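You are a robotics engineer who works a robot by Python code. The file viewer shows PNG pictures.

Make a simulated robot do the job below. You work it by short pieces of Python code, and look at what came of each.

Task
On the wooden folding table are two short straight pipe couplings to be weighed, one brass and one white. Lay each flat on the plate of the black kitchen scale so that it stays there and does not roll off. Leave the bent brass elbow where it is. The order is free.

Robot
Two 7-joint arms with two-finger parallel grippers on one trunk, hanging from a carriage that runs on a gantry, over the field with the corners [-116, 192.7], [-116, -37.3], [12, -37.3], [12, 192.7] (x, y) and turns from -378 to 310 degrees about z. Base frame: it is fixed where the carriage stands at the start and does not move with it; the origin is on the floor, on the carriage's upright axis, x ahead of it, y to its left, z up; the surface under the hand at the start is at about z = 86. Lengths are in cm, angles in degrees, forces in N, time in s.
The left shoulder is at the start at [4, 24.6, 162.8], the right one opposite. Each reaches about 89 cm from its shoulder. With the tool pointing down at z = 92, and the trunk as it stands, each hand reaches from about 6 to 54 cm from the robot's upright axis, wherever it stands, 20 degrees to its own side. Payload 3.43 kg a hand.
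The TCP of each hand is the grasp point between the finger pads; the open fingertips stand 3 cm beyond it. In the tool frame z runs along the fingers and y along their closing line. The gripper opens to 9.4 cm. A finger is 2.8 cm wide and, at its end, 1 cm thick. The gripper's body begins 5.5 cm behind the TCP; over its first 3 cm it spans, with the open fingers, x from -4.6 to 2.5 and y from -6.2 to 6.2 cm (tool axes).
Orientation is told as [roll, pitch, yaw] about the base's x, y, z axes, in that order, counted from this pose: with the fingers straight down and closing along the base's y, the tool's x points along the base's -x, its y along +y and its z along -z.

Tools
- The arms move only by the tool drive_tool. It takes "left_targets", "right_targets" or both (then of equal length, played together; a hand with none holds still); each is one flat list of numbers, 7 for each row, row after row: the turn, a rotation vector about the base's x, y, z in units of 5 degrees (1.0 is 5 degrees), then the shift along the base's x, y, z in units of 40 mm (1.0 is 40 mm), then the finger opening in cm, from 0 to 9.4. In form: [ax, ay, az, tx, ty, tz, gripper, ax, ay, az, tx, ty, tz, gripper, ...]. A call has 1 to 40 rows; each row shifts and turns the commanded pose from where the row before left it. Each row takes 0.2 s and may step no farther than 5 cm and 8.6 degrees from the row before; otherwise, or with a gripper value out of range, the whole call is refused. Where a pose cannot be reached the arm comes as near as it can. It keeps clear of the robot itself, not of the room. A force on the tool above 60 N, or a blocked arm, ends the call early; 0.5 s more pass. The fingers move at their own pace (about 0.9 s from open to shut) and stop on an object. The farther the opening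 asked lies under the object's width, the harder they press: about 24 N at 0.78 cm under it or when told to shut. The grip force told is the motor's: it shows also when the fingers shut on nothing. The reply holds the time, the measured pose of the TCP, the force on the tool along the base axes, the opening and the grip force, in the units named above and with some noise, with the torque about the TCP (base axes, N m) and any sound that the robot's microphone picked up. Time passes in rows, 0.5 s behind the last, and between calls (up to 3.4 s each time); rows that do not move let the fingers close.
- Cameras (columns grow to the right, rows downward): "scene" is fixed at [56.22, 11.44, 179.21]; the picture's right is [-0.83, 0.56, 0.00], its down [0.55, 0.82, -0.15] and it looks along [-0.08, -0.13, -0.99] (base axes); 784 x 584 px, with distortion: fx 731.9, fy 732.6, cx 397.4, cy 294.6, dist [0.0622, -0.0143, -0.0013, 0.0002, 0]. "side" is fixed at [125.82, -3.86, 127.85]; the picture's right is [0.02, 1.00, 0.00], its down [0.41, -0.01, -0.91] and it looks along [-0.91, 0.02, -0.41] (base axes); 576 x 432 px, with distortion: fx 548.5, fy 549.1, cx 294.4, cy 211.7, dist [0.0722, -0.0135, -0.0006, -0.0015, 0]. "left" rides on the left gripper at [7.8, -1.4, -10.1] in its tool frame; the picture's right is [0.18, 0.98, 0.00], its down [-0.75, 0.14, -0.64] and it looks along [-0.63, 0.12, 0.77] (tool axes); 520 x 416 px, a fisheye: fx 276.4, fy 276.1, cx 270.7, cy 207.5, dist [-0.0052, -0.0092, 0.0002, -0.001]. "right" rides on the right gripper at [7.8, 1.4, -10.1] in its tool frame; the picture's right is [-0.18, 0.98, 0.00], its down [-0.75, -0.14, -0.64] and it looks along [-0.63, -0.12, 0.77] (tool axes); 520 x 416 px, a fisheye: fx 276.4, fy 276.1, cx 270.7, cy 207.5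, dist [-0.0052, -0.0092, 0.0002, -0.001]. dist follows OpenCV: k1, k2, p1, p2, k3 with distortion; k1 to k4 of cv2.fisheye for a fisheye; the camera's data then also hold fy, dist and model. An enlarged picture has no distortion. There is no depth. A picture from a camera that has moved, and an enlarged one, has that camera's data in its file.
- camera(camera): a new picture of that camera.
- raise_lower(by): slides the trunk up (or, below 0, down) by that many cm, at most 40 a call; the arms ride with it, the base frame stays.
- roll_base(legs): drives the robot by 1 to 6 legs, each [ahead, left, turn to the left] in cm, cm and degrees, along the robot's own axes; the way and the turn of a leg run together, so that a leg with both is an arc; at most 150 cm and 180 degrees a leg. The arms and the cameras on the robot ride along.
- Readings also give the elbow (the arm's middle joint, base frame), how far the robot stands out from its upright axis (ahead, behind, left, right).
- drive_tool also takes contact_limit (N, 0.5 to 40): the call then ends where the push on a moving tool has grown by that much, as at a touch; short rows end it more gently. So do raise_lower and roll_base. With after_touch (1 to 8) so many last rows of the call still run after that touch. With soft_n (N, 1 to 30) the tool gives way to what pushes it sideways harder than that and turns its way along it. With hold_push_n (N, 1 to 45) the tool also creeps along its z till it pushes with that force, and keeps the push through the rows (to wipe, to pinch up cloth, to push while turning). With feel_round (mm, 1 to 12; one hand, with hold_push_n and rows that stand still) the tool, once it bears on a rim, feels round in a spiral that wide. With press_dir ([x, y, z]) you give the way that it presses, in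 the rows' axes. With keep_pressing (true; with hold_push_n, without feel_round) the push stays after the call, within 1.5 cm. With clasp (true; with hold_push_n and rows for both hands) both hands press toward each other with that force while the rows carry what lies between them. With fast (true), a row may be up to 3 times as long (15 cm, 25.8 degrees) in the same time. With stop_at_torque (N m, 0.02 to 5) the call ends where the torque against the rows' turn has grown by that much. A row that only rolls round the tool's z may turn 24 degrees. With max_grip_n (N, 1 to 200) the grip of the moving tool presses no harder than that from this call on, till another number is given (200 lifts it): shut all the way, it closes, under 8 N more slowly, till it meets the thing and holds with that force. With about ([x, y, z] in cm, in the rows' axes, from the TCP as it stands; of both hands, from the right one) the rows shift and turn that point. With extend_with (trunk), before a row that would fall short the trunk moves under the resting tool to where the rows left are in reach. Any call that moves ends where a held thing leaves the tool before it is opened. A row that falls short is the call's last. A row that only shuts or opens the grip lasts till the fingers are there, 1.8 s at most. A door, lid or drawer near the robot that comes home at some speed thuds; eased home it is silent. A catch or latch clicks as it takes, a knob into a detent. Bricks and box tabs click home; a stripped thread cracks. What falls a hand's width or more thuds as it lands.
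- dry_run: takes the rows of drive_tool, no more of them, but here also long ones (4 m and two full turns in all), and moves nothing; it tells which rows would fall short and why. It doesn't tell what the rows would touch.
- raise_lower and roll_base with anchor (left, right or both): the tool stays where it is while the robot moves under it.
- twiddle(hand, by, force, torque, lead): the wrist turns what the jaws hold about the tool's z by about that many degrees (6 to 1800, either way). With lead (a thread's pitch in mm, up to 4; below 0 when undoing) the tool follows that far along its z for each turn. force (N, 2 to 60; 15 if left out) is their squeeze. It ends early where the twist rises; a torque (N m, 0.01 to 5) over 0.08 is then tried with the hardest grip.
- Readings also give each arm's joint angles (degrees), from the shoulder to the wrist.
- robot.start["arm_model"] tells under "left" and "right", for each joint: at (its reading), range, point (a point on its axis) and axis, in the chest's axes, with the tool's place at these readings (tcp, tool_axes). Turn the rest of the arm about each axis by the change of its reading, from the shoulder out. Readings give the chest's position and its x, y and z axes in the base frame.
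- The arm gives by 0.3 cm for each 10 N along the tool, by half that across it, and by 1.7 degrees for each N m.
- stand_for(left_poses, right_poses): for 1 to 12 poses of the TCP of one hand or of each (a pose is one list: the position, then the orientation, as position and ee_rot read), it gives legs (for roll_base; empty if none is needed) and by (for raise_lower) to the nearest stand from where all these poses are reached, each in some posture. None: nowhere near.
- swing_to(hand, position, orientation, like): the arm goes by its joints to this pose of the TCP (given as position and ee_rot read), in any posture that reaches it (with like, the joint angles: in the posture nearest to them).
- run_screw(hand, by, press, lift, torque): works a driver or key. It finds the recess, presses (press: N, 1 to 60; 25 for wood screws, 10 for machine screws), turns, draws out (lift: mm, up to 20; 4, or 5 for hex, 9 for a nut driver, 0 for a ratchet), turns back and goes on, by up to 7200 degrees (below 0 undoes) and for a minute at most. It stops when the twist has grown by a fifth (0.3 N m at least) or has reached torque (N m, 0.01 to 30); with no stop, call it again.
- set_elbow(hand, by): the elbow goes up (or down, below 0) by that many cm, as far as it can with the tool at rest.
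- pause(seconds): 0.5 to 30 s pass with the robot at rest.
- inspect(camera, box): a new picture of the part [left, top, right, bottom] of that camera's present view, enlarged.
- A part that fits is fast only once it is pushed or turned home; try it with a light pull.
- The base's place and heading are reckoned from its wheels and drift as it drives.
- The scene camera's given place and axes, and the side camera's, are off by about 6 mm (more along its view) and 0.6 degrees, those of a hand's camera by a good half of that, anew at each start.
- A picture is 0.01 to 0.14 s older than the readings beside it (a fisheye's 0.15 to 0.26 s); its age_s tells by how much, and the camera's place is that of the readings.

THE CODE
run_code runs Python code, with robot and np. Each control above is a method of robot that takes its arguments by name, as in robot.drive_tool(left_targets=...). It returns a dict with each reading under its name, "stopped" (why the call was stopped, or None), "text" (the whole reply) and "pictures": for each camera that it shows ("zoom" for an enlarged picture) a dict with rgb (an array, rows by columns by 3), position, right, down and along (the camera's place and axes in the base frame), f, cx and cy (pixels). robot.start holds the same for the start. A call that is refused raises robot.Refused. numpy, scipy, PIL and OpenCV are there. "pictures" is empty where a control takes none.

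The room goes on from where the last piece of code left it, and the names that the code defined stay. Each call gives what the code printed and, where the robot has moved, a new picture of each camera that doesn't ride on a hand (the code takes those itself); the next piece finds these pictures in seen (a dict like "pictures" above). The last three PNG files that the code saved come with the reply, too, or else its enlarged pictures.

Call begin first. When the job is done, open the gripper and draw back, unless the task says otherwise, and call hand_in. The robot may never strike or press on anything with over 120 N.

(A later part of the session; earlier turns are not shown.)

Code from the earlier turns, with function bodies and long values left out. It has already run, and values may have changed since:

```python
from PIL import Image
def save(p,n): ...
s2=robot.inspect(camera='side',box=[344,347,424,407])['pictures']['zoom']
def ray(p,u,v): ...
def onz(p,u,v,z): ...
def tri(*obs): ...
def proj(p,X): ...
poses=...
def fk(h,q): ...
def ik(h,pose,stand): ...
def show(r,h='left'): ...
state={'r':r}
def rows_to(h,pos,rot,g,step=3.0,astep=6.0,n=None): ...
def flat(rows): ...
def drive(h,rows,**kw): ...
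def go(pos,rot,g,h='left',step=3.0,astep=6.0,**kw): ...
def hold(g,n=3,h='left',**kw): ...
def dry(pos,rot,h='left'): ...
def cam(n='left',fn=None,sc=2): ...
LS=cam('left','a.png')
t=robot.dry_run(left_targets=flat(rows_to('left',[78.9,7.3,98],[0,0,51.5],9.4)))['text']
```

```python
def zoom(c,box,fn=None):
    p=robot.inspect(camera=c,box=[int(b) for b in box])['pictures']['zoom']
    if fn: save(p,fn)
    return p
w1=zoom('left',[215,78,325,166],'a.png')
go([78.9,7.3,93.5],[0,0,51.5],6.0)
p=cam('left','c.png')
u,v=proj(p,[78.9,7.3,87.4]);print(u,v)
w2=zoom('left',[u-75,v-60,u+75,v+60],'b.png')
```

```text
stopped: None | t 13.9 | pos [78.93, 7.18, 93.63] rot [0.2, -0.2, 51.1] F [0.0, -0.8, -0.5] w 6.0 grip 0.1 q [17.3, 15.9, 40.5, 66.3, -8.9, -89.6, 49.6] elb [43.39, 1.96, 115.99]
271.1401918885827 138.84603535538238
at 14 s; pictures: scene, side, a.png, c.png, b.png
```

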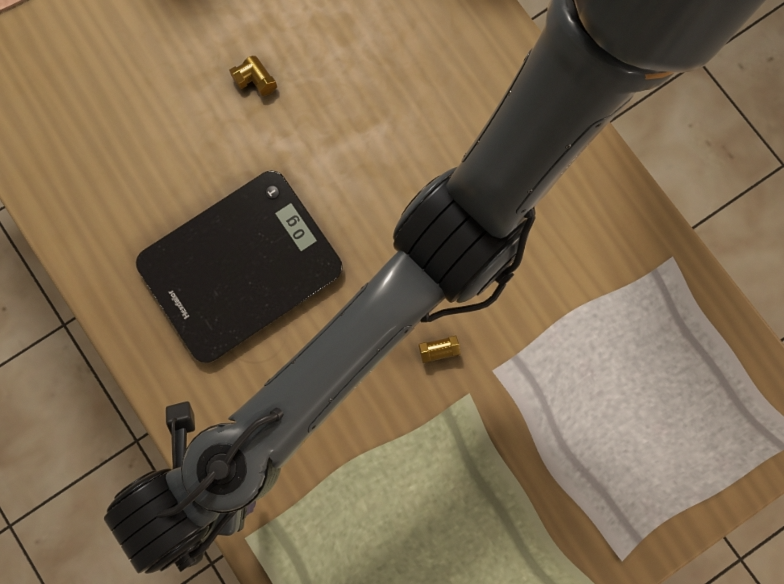

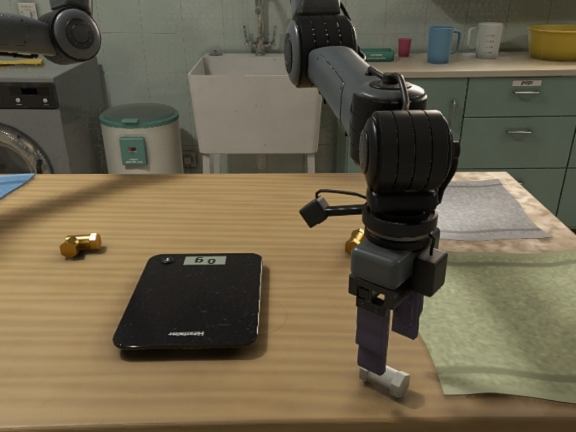

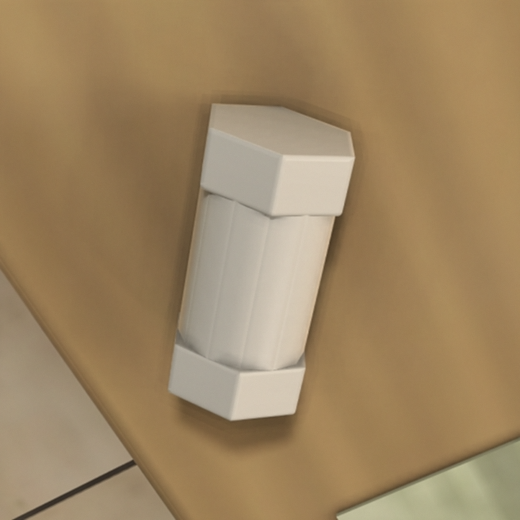

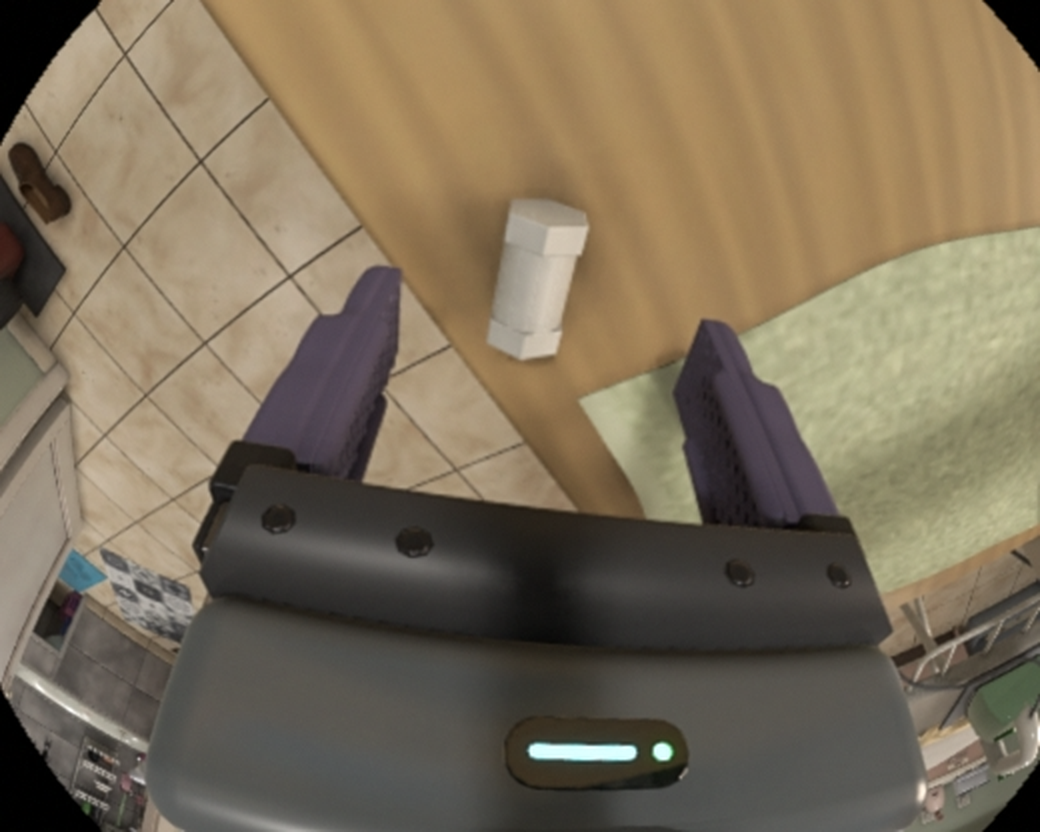

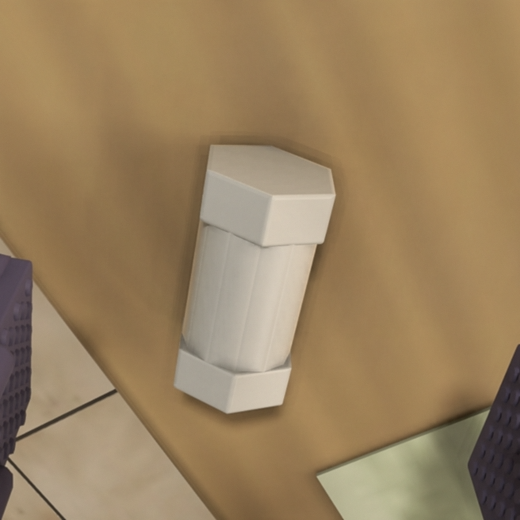

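```python
print('near top',tri((w1,283,155),(w2,271,195),(s2,161,73)),tri((w1,283,155),(w2,271,195)))
print('far top',tri((w1,232,419),(w2,227,413),(s2,442,206)),tri((w1,232,419),(w2,227,413)))
print('near bottom',tri((w1,283,107),(w2,272,146)))
for z in (88.4,88.7,89.0):
    a=onz(w2,271,195,z);b=onz(w2,227,413,z);print(z,a.round(2),b.round(2),((a+b)/2).round(2),np.degrees(np.arctan2(*(b-a)[1::-1])),np.linalg.norm(b-a))
```

```text
near top (array([77.67,  5.21, 89.01]), [0.35, 0.1, 0.42]) (array([78.24,  6.65, 85.03]), [0.02, 0.02])
far top (array([80.57,  8.82, 88.96]), [0.31, 0.08, 0.38]) (array([81.07,  9.85, 87.41]), [0.06, 0.06])
near bottom (array([78.27,  6.86, 81.14]), [0.01, 0.01])
88.4 [77.71  5.49 88.4 ] [80.76  9.23 88.4 ] [79.23  7.36 88.4 ] 50.89462787741573 4.824162171059067
88.7 [77.66  5.39 88.7 ] [80.65  9.06 88.7 ] [79.16  7.22 88.7 ] 50.894627877415765 4.730123922110548
89.0 [77.61  5.28 89.  ] [80.54  8.88 89.  ] [79.08  7.08 89.  ] 50.894627877415786 4.636085673162026
at 14 s; pictures: none, as the robot has not moved
```

```python
go([79.15,7.2,92.5],[0,0,51],5.5)
go([79.15,7.2,89.6],[0,0,51],5.5,step=0.6,contact_limit=4)
hold(5.5,2)
p=cam('left','a.png')
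s=zoom('side',[324,320,444,410],'b.png')
```

```text
stopped: None | t 14.7 | pos [79.17, 7.18, 92.45] rot [-0.1, 0.2, 51.2] F [0.2, 0.2, 0.2] w 5.48 grip 0.0 q [17.9, 16.3, 40.8, 63.5, -8.8, -87.6, 49.2] elb [43.67, 1.87, 116.28]
stopped: None | t 16.4 | pos [79.24, 7.18, 89.63] rot [-0.2, -0.2, 51.1] F [-0.4, 0.0, -0.7] w 5.48 grip 0.1 q [18.0, 17.8, 39.2, 57.6, -12.4, -82.2, 53.6] elb [44.13, 2.62, 116.26]
stopped: None | t 16.8 | pos [79.24, 7.19, 89.64] rot [-0.2, -0.2, 51.1] F [-0.6, 0.8, 1.0] w 5.48 grip 0.0 q [18.0, 17.8, 39.3, 57.6, -12.4, -82.2, 53.5] elb [44.13, 2.62, 116.26]
at 17 s; pictures: scene, side, a.png, b.png
```

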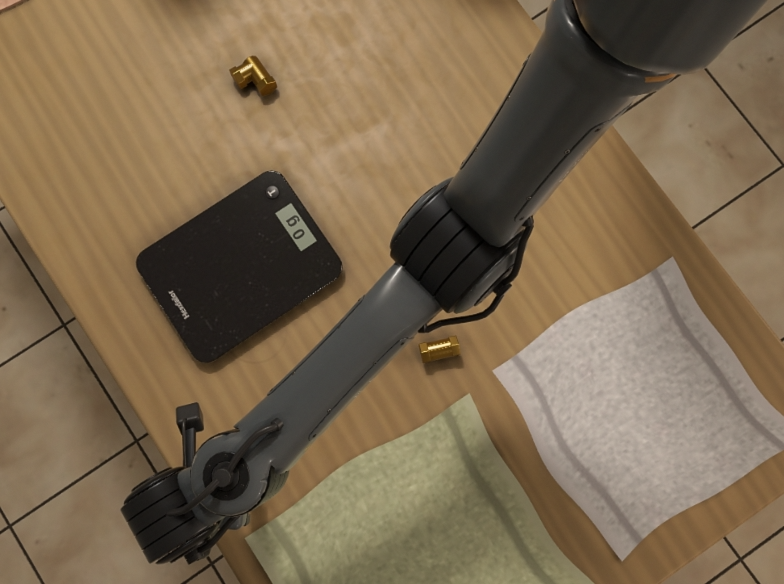

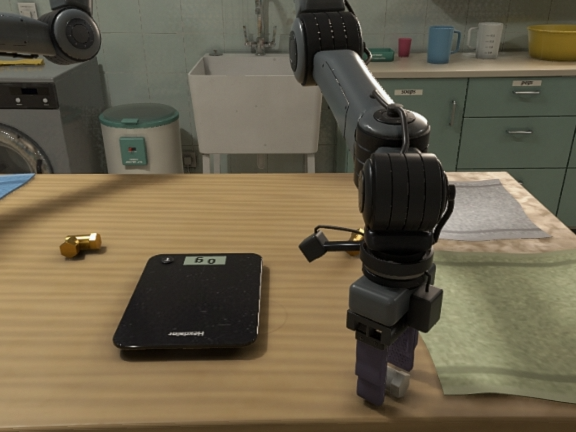

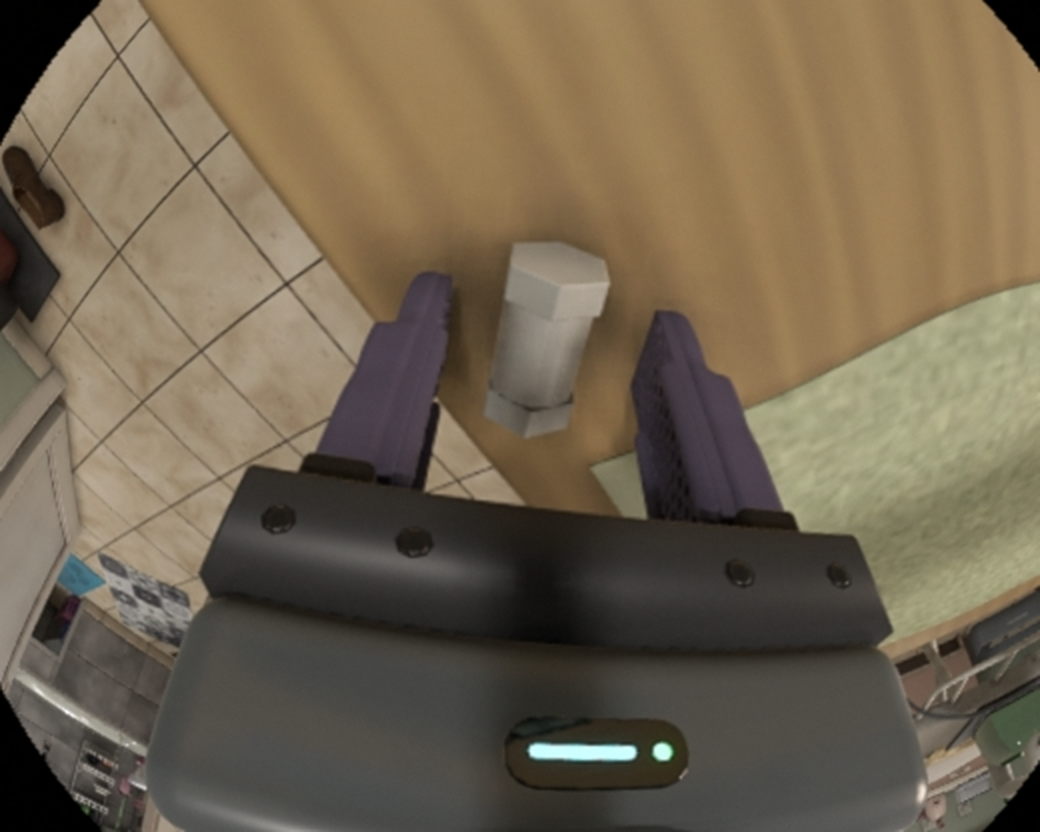

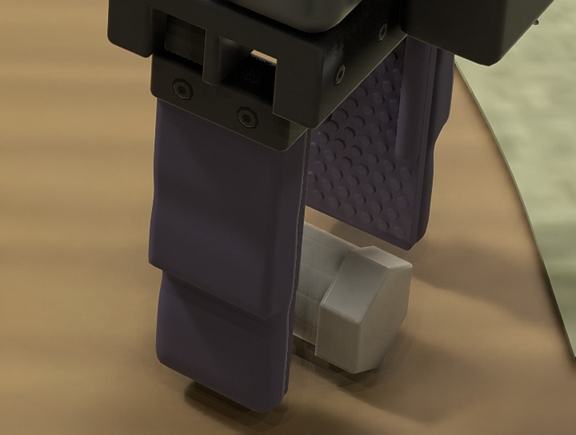

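```python
go([79.2,7.2,89.45],[0,0,51],5.5,contact_limit=4)
hold(3.2,2)
r=hold(0,6,max_grip_n=14)
print(r['text'])
p=cam('left','a.png')
s=zoom('side',[324,320,444,410],'b.png')
```

```text
stopped: None | t 17.3 | pos [79.06, 7.31, 89.6] rot [-0.2, -0.2, 51.1] F [-0.3, -0.5, 0.7] w 5.48 grip 0.1 q [17.9, 17.8, 39.4, 57.6, -12.4, -82.1, 53.5] elb [43.99, 2.8, 116.22]
stopped: None | t 18.3 | pos [79.04, 7.29, 89.57] rot [-0.2, 0.3, 50.8] F [-0.1, 0.3, 0.2] w 3.21 grip 0.0 q [18.1, 17.8, 39.7, 57.3, -12.7, -82.2, 53.1] elb [43.77, 2.64, 116.64]
stopped: None | t 20.7 | pos [79.05, 7.3, 89.57] rot [-0.2, 0.3, 50.8] F [0.3, -0.2, 0.6] w 2.61 grip 13.0 q [18.1, 17.8, 39.7, 57.3, -12.7, -82.2, 53.1] elb [43.77, 2.64, 116.64]
time: 20.7
left_position: [79.05, 7.3, 89.57]
left_ee_rot: [-0.2, 0.3, 50.8]
left_contact_force: [0.3, -0.2, 0.6]
left_mean force: [-0.01, 0.05, -0.06]
left_ft_torque: [0.01, -0.01, -0.01]
left_gripper_width: 2.61
left_finger_force: 13.0
left_joint angles: [18.1, 17.8, 39.7, 57.3, -12.7, -82.2, 53.1]
left_elbow: [43.77, 2.64, 116.64]
right_position: [40.93, -64.47, 101.83]
right_ee_rot: [0.0, -0.1, -32.6]
right_contact_force: [0.7, -0.7, 0.6]
right_mean force: [0.14, -0.02, -0.14]
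right_ft_torque: [-0.04, 0.03, 0.04]
right_gripper_width: 9.41
right_finger_force: 0.0
right_joint angles: [14.6, -9.4, 11.3, 92.3, -38.9, -109.0, 28.5]
right_elbow: [13.07, -44.84, 113.99]
left joints allow a turn about the tool's z of: [360.0, -270.0]
trunk travel left (down, up): [-61.1, 17.0]
robot x, y, heading: [10.8, -20.18, -32.5]
stands out: [54.8, 9.4, 65.0, 31.2]
chest position: [10.67, -19.77, 145.76]
chest axes: [[0.8426, -0.5385, 0.0], [0.5385, 0.8426, 0.0], [0.0, 0.0, 1.0]]
at 21 s; pictures: scene, side, a.png, b.png
```

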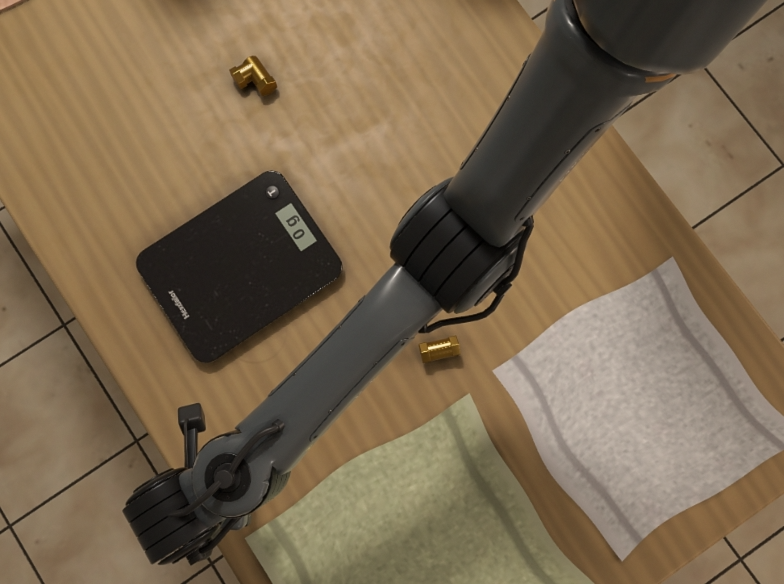

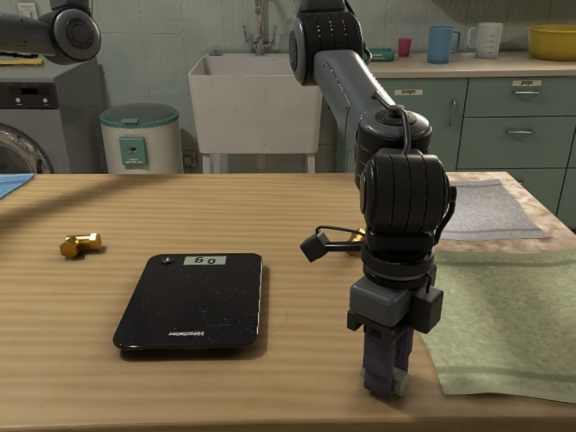

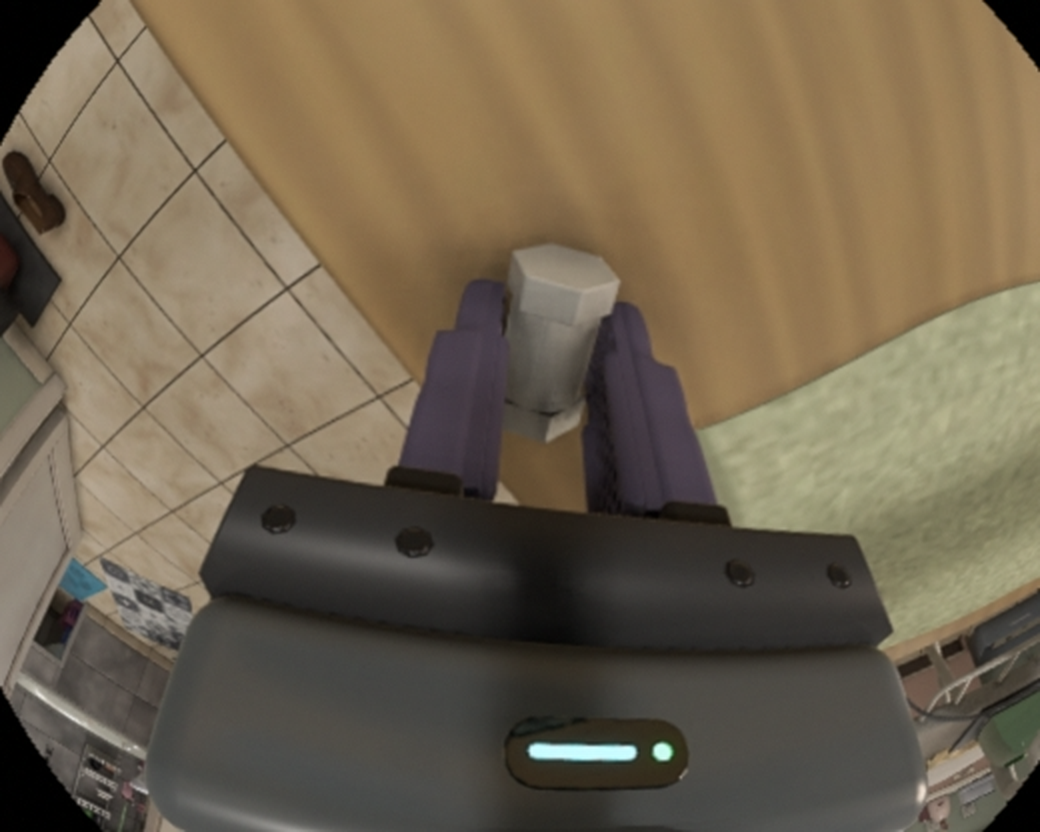

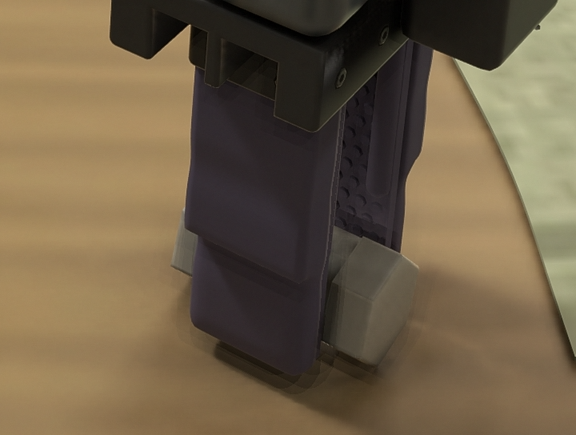

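```python
go([79.05,7.3,96],[0,0,51],0,step=1.5)
t=robot.dry_run(left_targets=flat(rows_to('left',[66.8,-14.7,96],[0,0,0],0,step=2,astep=4)))['text'];print(t)
if 'every row' in t and state['r']['left_gripper_width']>2:
    go([66.8,-14.7,96],[0,0,0],0,step=2,astep=4)
    go([66.8,-14.7,93],[0,0,0],0,step=1)
p=cam('left','a.png')
s=zoom('side',[120,240,280,360],'b.png')
```

```text
stopped: None | t 22.1 | pos [78.82, 7.14, 96.0] rot [0.4, 0.2, 50.8] F [-0.3, -0.2, 0.3] w 2.61 grip 13.4 q [17.7, 15.5, 42.1, 70.1, -13.5, -93.9, 52.6] elb [43.51, 1.72, 115.83]
every row is in reach
stopped: None | t 25.1 | pos [67.03, -14.7, 96.07] rot [0.0, -0.2, 0.1] F [0.0, 0.0, -0.8] w 2.61 grip 12.7 q [6.4, -2.3, 22.6, 94.0, -27.7, -99.8, 37.7] elb [32.87, -4.79, 112.56]
stopped: None | t 26.4 | pos [66.78, -14.55, 92.99] rot [-0.1, -0.2, 0.2] F [0.4, -0.8, -0.1] w 2.61 grip 13.2 q [5.0, -0.4, 20.8, 89.8, -26.9, -94.6, 38.9] elb [32.53, -3.57, 112.26]
at 26 s; pictures: scene, side, a.png, b.png
```

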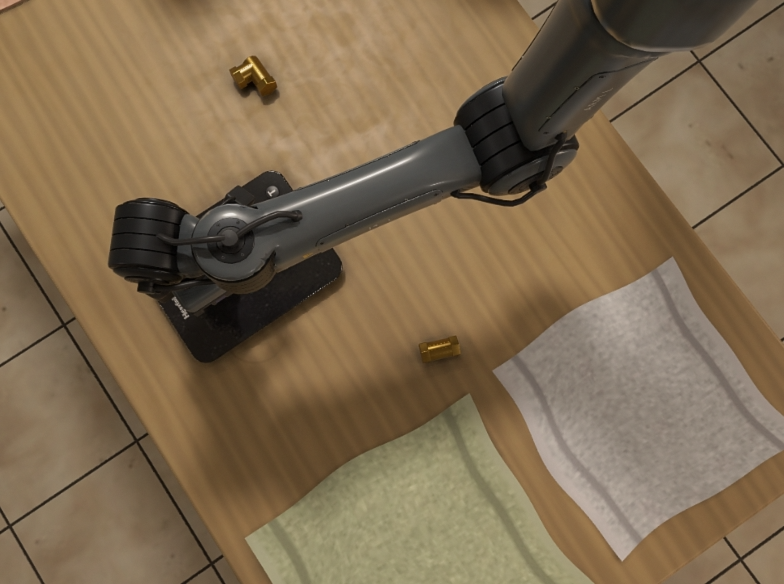

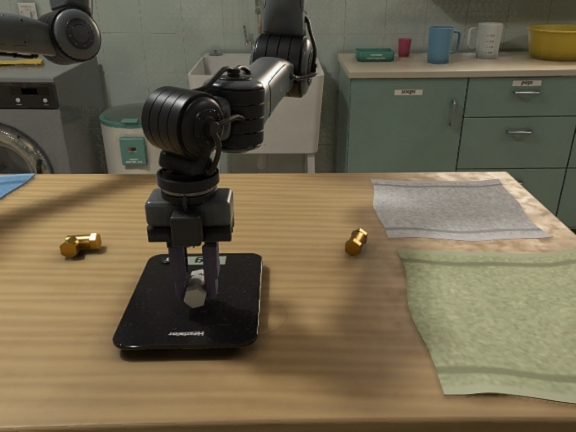

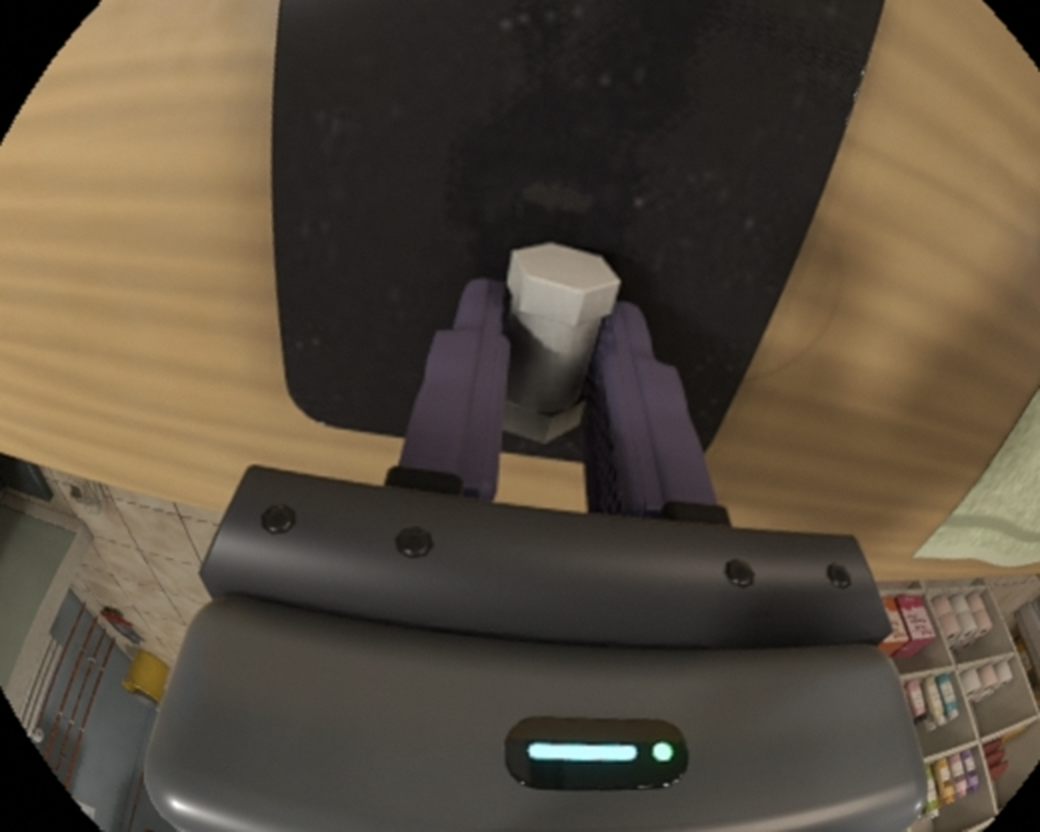

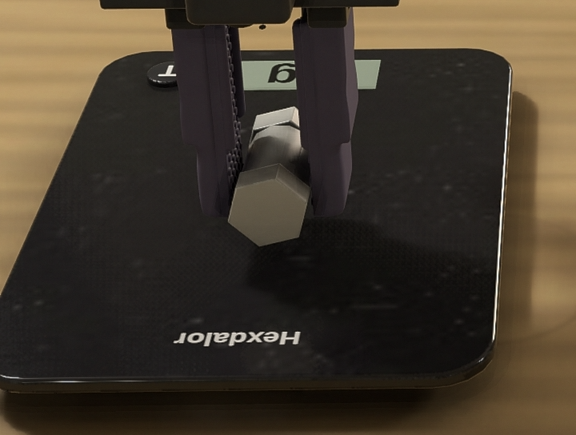

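```python
r=drive('left',[[0,0,0,0,0,-0.08/4,0]]*28,contact_limit=2)
r=robot.pause(seconds=1);state['r']=r;show(r);print(r.get('left_mean force'))
s=zoom('side',[120,240,280,360],'b.png')
```

```text
stopped: stopped in row 21 (left hand): the force on the tool changed by as much as was asked; the commanded pose now lies on the row's line, as far along as the tool got | t 31.1 | pos [66.82, -14.51, 91.47] rot [-0.1, -0.1, 0.2] F [-0.1, -0.6, -0.4] w 2.61 grip 13.1 q [4.9, 0.8, 19.5, 87.0, -26.2, -91.8, 39.5] elb [33.11, -3.15, 112.24]
stopped: None | t 32.1 | pos [66.82, -14.51, 91.47] rot [-0.1, -0.1, 0.2] F [-0.2, 0.1, 1.0] w 2.61 grip 13.0 q [4.9, 0.8, 19.5, 87.0, -26.2, -91.8, 39.5] elb [33.11, -3.15, 112.24]
[0.14, -0.38, 0.22]
at 32 s; pictures: scene, side, b.png
```

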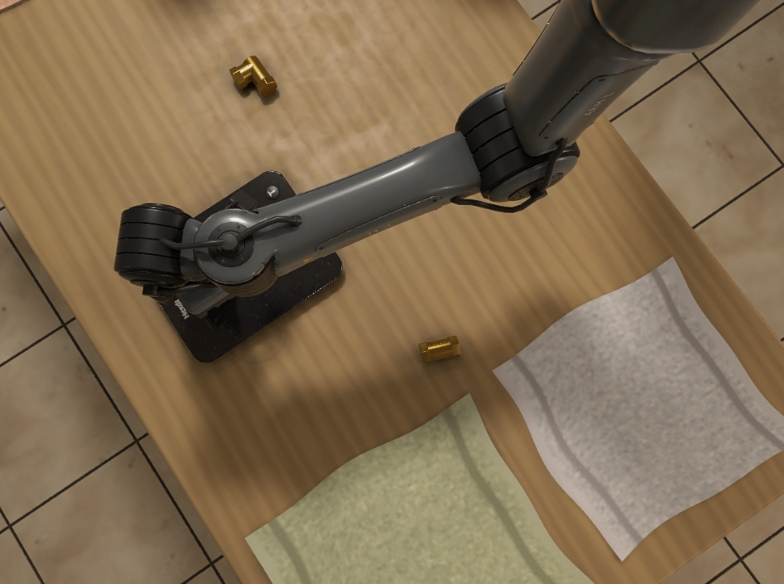

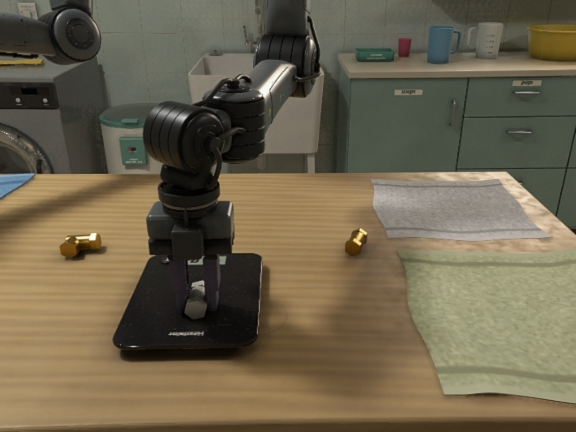

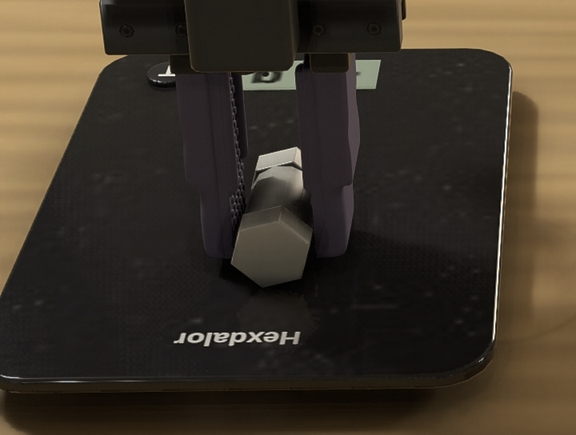

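```python
def strip(ps,fn,h=330):
    ims=[Image.fromarray(np.asarray(p['rgb']).astype(np.uint8)) for p in ps]
    ims=[i.resize((int(i.width*h/i.height),h),Image.LANCZOS) for i in ims]
    W=Image.new('RGB',(sum(i.width for i in ims),h));x=0
    for i in ims: W.paste(i,(x,0));x+=i.width
    W.save(fn)
B=[156,270,236,330]
a=zoom('side',B)
hold(3.1,4)
b=zoom('side',B)
robot.pause(seconds=2)
c=zoom('side',B)
strip([a,b,c],'a.png')
hold(3.8,4)
a=zoom('side',B)
robot.pause(seconds=2)
b=zoom('side',B)
state['r']=robot.pause(seconds=3)
c=zoom('side',B)
strip([a,b,c],'b.png')
p=cam('left','c.png')
```

```text
stopped: None | t 33.7 | pos [66.82, -14.5, 91.47] rot [-0.1, -0.1, 0.2] F [0.0, 0.1, 0.5] w 3.14 grip 0.0 q [4.9, 0.8, 19.5, 87.0, -26.2, -91.8, 39.5] elb [33.11, -3.15, 112.24]
stopped: None | t 37.1 | pos [66.82, -14.51, 91.46] rot [-0.1, -0.1, 0.2] F [-0.2, 0.9, -0.8] w 3.85 grip 0.1 q [4.9, 0.8, 19.5, 87.0, -26.2, -91.8, 39.5] elb [33.11, -3.15, 112.24]
at 42 s; pictures: scene, side, a.png, b.png, c.png
```

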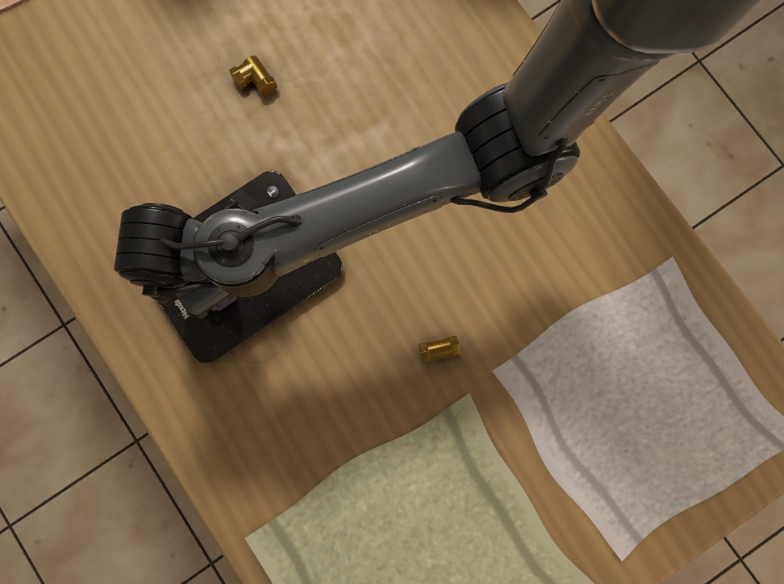

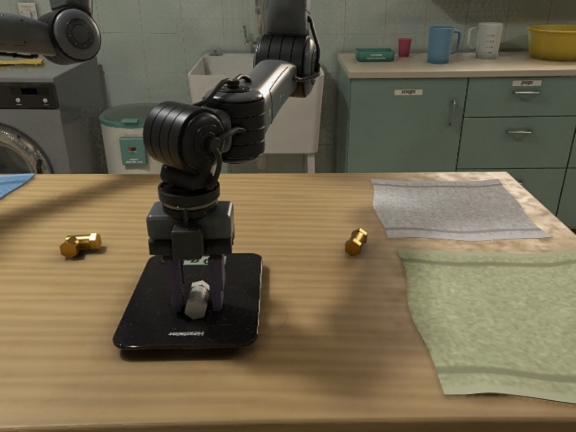

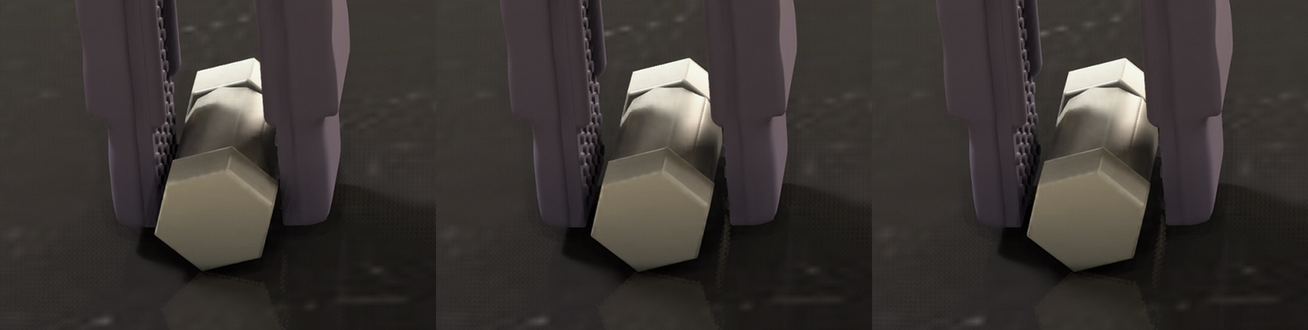

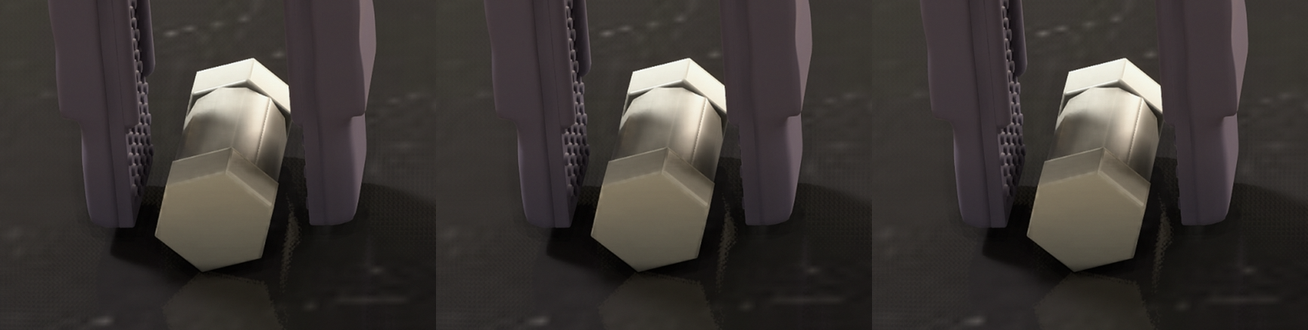

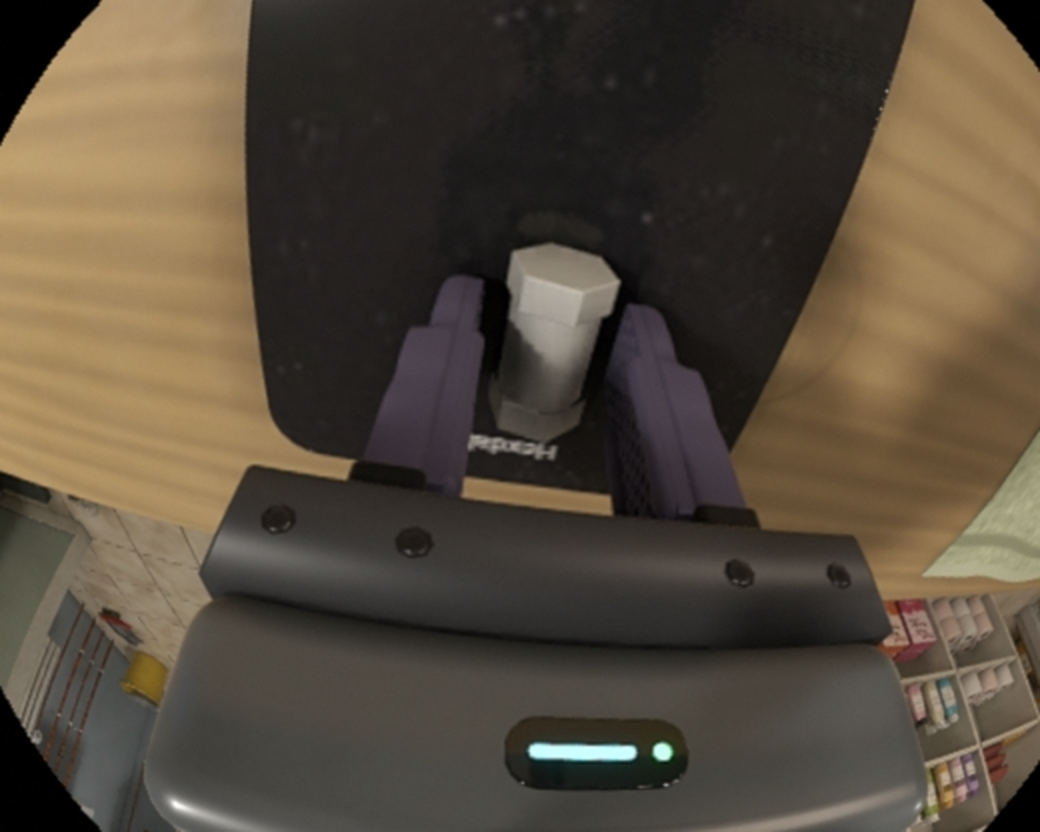

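```python
hold(5.2,3)
go([66.82,-14.5,98],[0,0,0],5.2,step=1)
a=zoom('side',[120,240,280,360],'a.png')
p=cam('left','c.png')
print(robot.stand_for(left_poses=[[47.7,8,89.5,0,0,-20],[47.7,8,98,0,0,-20],[59.5,-14.7,91.4,0,0,0],[59.5,-14.7,98,0,0,0]])['text'])
for st in [(10.7,-19.8,-32.5,152),(2,-18,-20,150),(0,-20,-15,150),(3,-20,-15,150)]:
    print(st)
    for p in [[47.7,8,89.5,0,0,-20],[47.7,8,98,0,0,-20],[59.5,-14.7,91.4,0,0,0],[59.5,-14.7,98,0,0,0]]: print('  ',p,*ik('left',p,st))
```

```text
stopped: None | t 43.3 | pos [66.81, -14.5, 91.46] rot [-0.1, -0.1, 0.2] F [-0.3, -0.2, -0.3] w 5.21 grip 0.0 q [4.9, 0.8, 19.5, 87.0, -26.2, -91.8, 39.5] elb [33.11, -3.15, 112.24]
stopped: None | t 45.0 | pos [66.85, -14.59, 97.85] rot [-0.1, -0.2, 0.2] F [-0.6, 0.3, 0.1] w 5.21 grip 0.0 q [6.5, -3.5, 23.3, 97.1, -26.7, -102.7, 36.0] elb [32.7, -5.52, 112.77]
legs: []
by: 0.0
(10.7, -19.8, -32.5, 152)
   [47.7, 8, 89.5, 0, 0, -20] 0.0 [-20. -16.  51. 101. -26. -75. -15.] [ 15.  -2. 120.]
   [47.7, 8, 98, 0, 0, -20] 0.01 [-19. -20.  43. 117.  31. -89. -65.] [ 15.  -5. 121.]
   [59.5, -14.7, 91.4, 0, 0, 0] 0.0 [ -6.  -2.   9.  89.  10. -83.  13.] [ 27.  -2. 118.]
   [59.5, -14.7, 98, 0, 0, 0] 0.0 [ -7.  -0.   6. 101.  12. -93.  14.] [ 26.  -0. 118.]
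(2, -18, -20, 150)
   [47.7, 8, 89.5, 0, 0, -20] 0.0 [ -8.  -2.  28.  91. -14. -83. -15.] [ 13.   5. 116.]
   [47.7, 8, 98, 0, 0, -20] 0.0 [ -8.  -5.  29. 106.  -7. -96. -22.] [ 12.   3. 116.]
   [59.5, -14.7, 91.4, 0, 0, 0] 0.0 [ 19.  -2.  -2.  63.   8. -81.  15.] [ 27.  -2. 119.]
   [59.5, -14.7, 98, 0, 0, 0] 0.0 [ 17.  -1.  -4.  76.   9. -93.  15.] [ 26.  -1. 118.]
(0, -20, -15, 150)
   [47.7, 8, 89.5, 0, 0, -20] 0.0 [ -2.   1.  24.  84. -14. -83. -15.] [ 13.   4. 116.]
   [47.7, 8, 98, 0, 0, -20] 0.0 [ -2.  -2.  26.  99.  -9. -97. -22.] [ 12.   2. 116.]
   [59.5, -14.7, 91.4, 0, 0, 0] 0.0 [ 26.  -3.  -3.  52.   6. -78.  14.] [ 27.  -4. 121.]
   [59.5, -14.7, 98, 0, 0, 0] 0.0 [ 23.  -2.  -5.  67.   7. -90.  13.] [ 25.  -3. 120.]
(3, -20, -15, 150)
   [47.7, 8, 89.5, 0, 0, -20] 0.0 [ -6.  -1.  25.  89. -15. -83. -15.] [ 13.   4. 116.]
   [47.7, 8, 98, 0, 0, -20] 0.0 [ -6.  -4.  26. 104.  -9. -97. -23.] [ 12.   2. 116.]
   [59.5, -14.7, 91.4, 0, 0, 0] 0.0 [ 19.  -3.  -5.  61.   7. -81.  14.] [ 26.  -3. 119.]
   [59.5, -14.7, 98, 0, 0, 0] 0.0 [ 18.  -2.  -7.  75.   8. -92.  14.] [ 26.  -2. 119.]
at 45 s; pictures: scene, side, a.png, c.png
```

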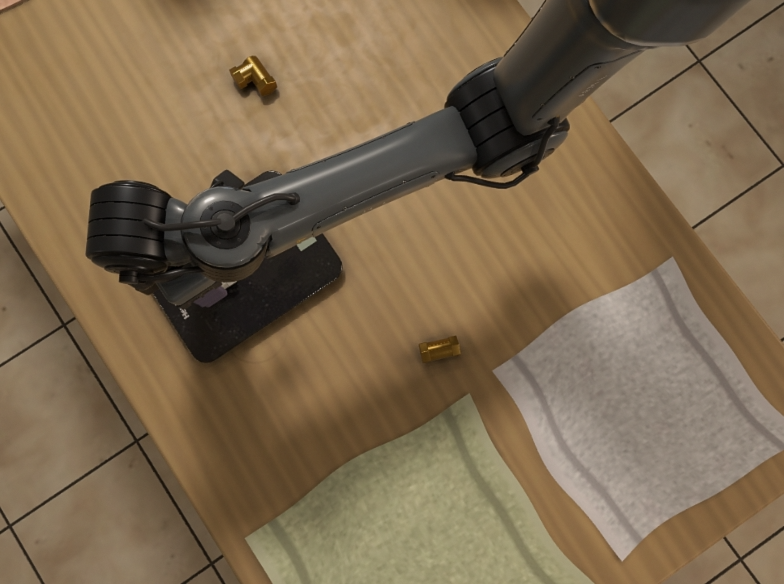

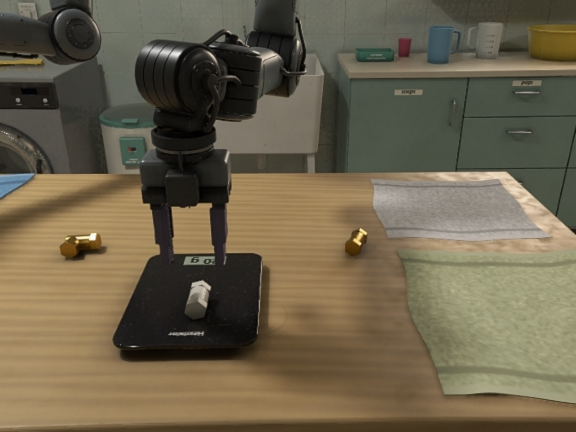

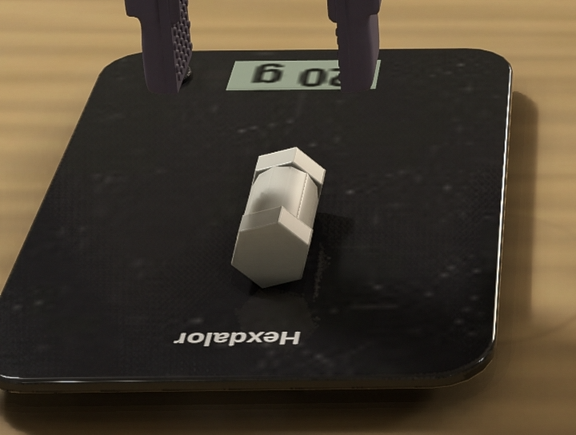

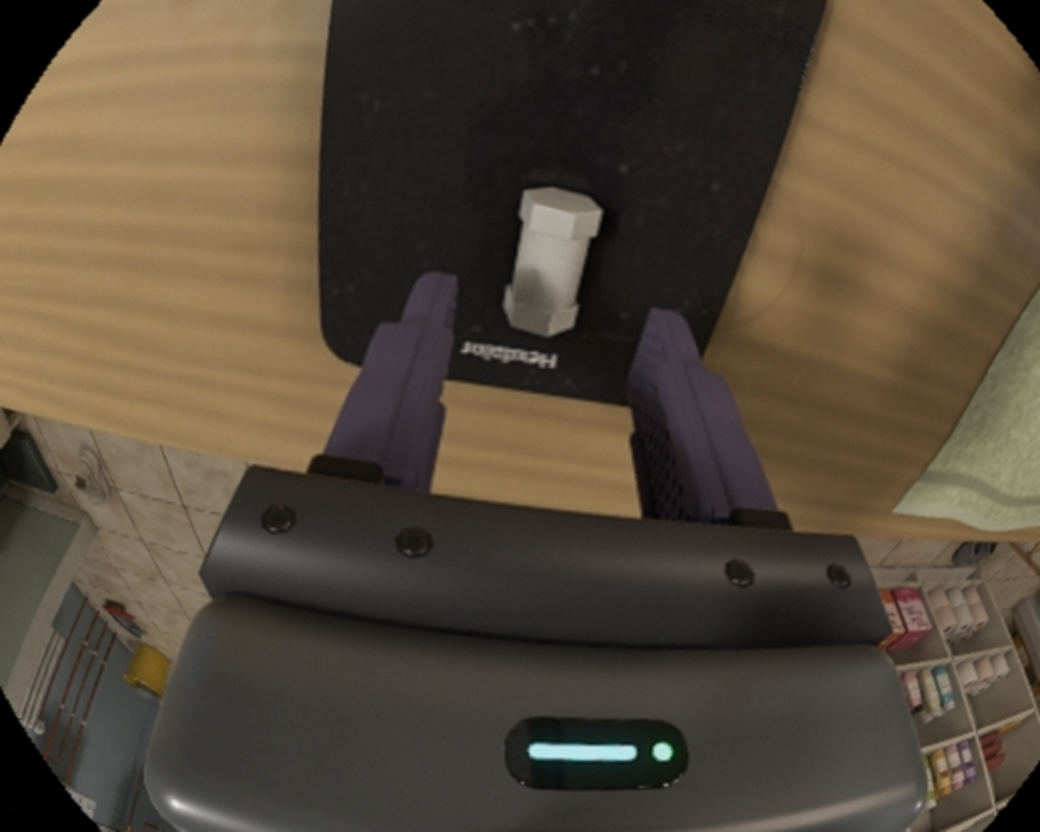

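```python
r=robot.raise_lower(by=4);show(r)
r=robot.roll_base(legs=[[-7.2,-3.2,0],[0,0,12.5]]);state['r']=r;show(r);print(r['robot x, y, heading'],r['right_position'])
t=robot.dry_run(left_targets=flat(rows_to('left',[47.7,8,98],[0,0,-20],5.2)))['text'];print(t)
if 'every row' in t:
    go([47.7,8,98],[0,0,-20],5.2)
    hold(5.2,1)
    p=cam('left','a.png')
    u,v=proj(p,[47.7,8,87.4]);print(u,v)
    b1=zoom('left',[u-55,v-45,u+55,v+45],'b.png')
```

```text
stopped: None | t 46.1 | pos [66.77, -14.52, 101.88] rot [-0.1, -0.1, 0.2] F [-0.3, -0.4, 0.3] w 5.21 grip 0.0 q [6.5, -3.7, 23.6, 97.1, -27.7, -102.8, 36.7] elb [32.4, -5.62, 116.51]
stopped: None | t 48.2 | pos [56.37, -1.42, 101.89] rot [-0.1, -0.3, 12.7] F [0.6, 0.6, -0.2] w 5.21 grip 0.1 q [6.5, -3.7, 23.6, 97.1, -27.7, -102.9, 36.7] elb [20.89, -0.18, 116.56]
[3.25, -18.64, -20.1] [42.06, -55.77, 105.97]
every row is in reach
stopped: None | t 49.9 | pos [47.9, 8.0, 97.99] rot [-0.1, 0.2, -19.9] F [0.5, 0.6, 0.3] w 5.21 grip 0.0 q [-2.4, -10.2, 43.4, 104.7, -43.8, -98.5, -0.5] elb [14.58, -0.89, 116.06]
stopped: None | t 50.3 | pos [47.62, 7.93, 97.97] rot [-0.1, 0.2, -19.9] F [0.0, 0.7, 0.3] w 5.21 grip 0.0 q [-2.5, -10.2, 43.2, 104.8, -43.7, -98.5, -0.3] elb [14.59, -0.83, 115.89]
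270.09360353685514 116.40664467794159
at 50 s; pictures: scene, side, a.png, b.png
```

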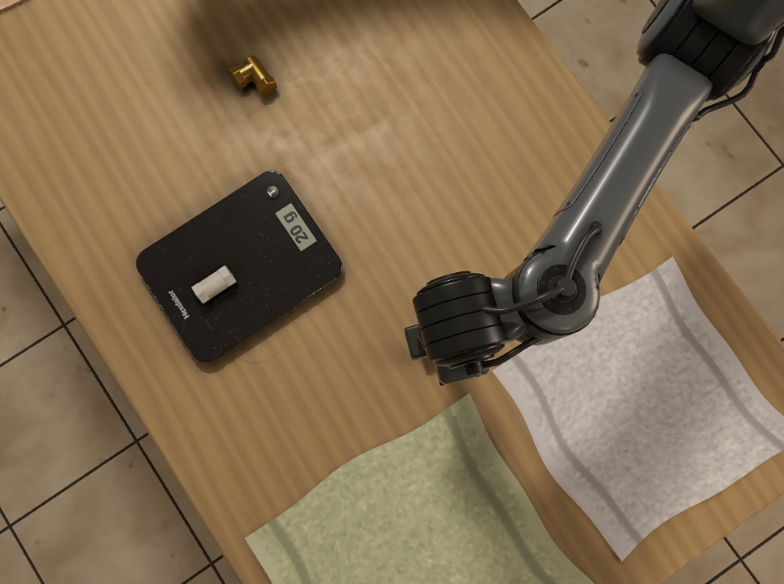

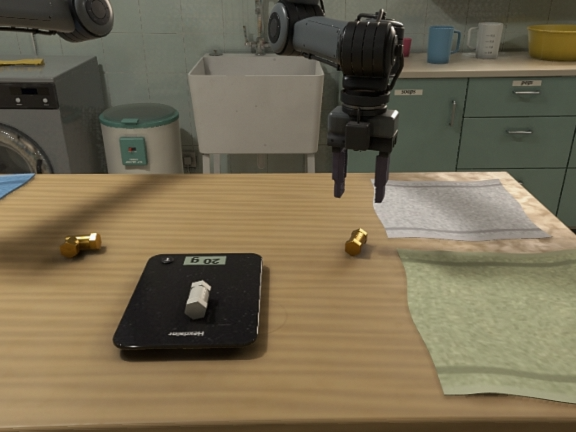

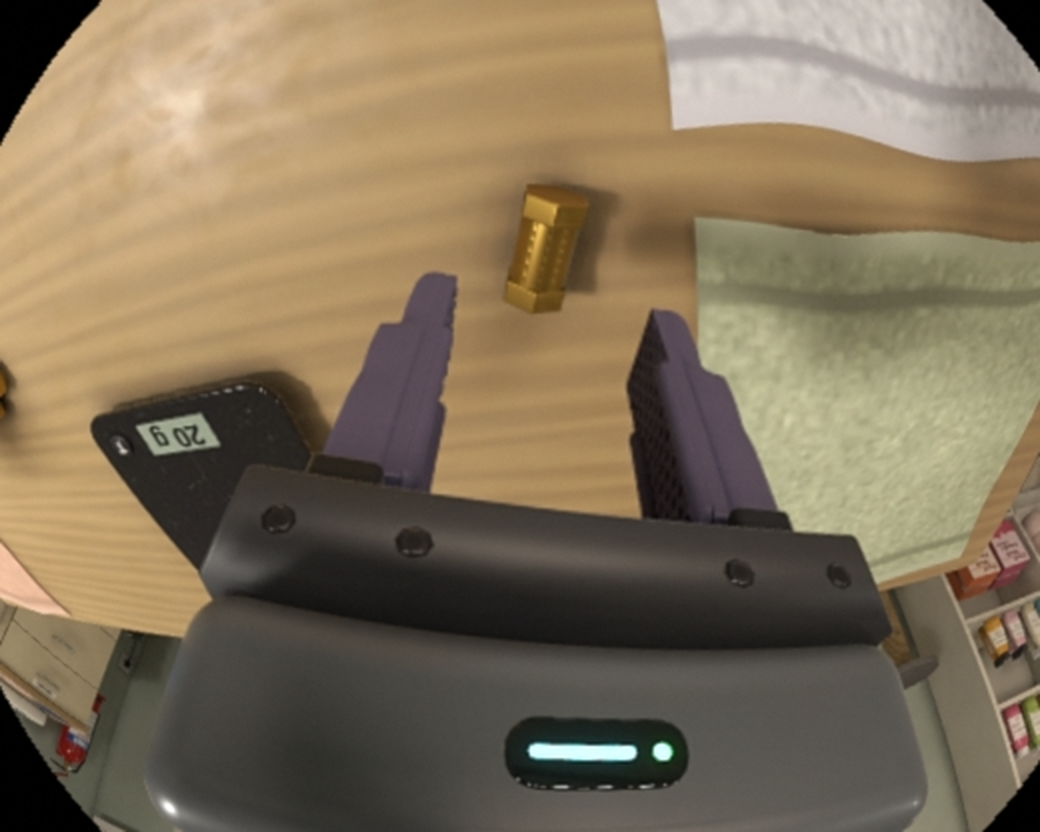

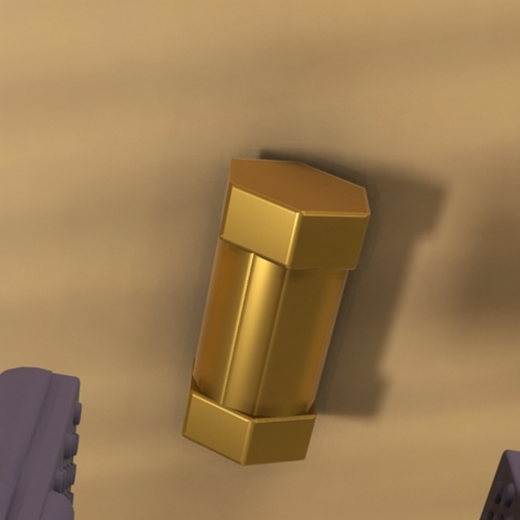

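```python
for z in (88.6,88.8,89.0):
    a=onz(b1,301,211,z);b=onz(b1,243,464,z);print(z,a.round(2),b.round(2),((a+b)/2).round(2),np.degrees(np.arctan2(*(b-a)[1::-1])),np.linalg.norm(b-a))
a=onz(b1,301,211,88.8);b=onz(b1,243,464,88.8);cB=(a+b)/2;yB=np.degrees(np.arctan2(*(b-a)[1::-1]))
t=robot.dry_run(left_targets=flat(rows_to('left',[cB[0],cB[1],89.5],[0,0,yB],5.2,step=1)))['text'];print(t)
go([cB[0],cB[1],93],[0,0,yB],5.2,step=1.5)
hold(5.2,1)
p=cam('left','a.png')
u,v=proj(p,[cB[0],cB[1],87.4])
b2=zoom('left',[u-75,v-60,u+75,v+60],'b.png')
```

```text
88.6 [46.26  8.9  88.6 ] [50.62  7.18 88.6 ] [48.44  8.04 88.6 ] -21.491018787357117 4.685591017636056
88.8 [46.2   8.91 88.8 ] [50.51  7.21 88.8 ] [48.35  8.06 88.8 ] -21.491018787357117 4.637360538813245
89.0 [46.13  8.91 89.  ] [50.4   7.23 89.  ] [48.27  8.07 89.  ] -21.491018787357145 4.589130059990429
every row is in reach
stopped: None | t 51.7 | pos [48.49, 8.22, 92.88] rot [0.5, 0.1, -21.7] F [0.5, -0.2, -0.6] w 5.21 grip 0.1 q [-5.9, -2.6, 35.7, 95.4, -41.5, -88.5, 4.3] elb [14.21, 3.6, 115.81]
stopped: None | t 52.0 | pos [48.5, 8.23, 92.9] rot [0.5, 0.1, -21.7] F [-0.4, 0.6, -0.1] w 5.21 grip 0.0 q [-5.9, -2.6, 35.7, 95.4, -41.5, -88.5, 4.2] elb [14.21, 3.6, 115.81]
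at 52 s; pictures: scene, side, a.png, b.png
```

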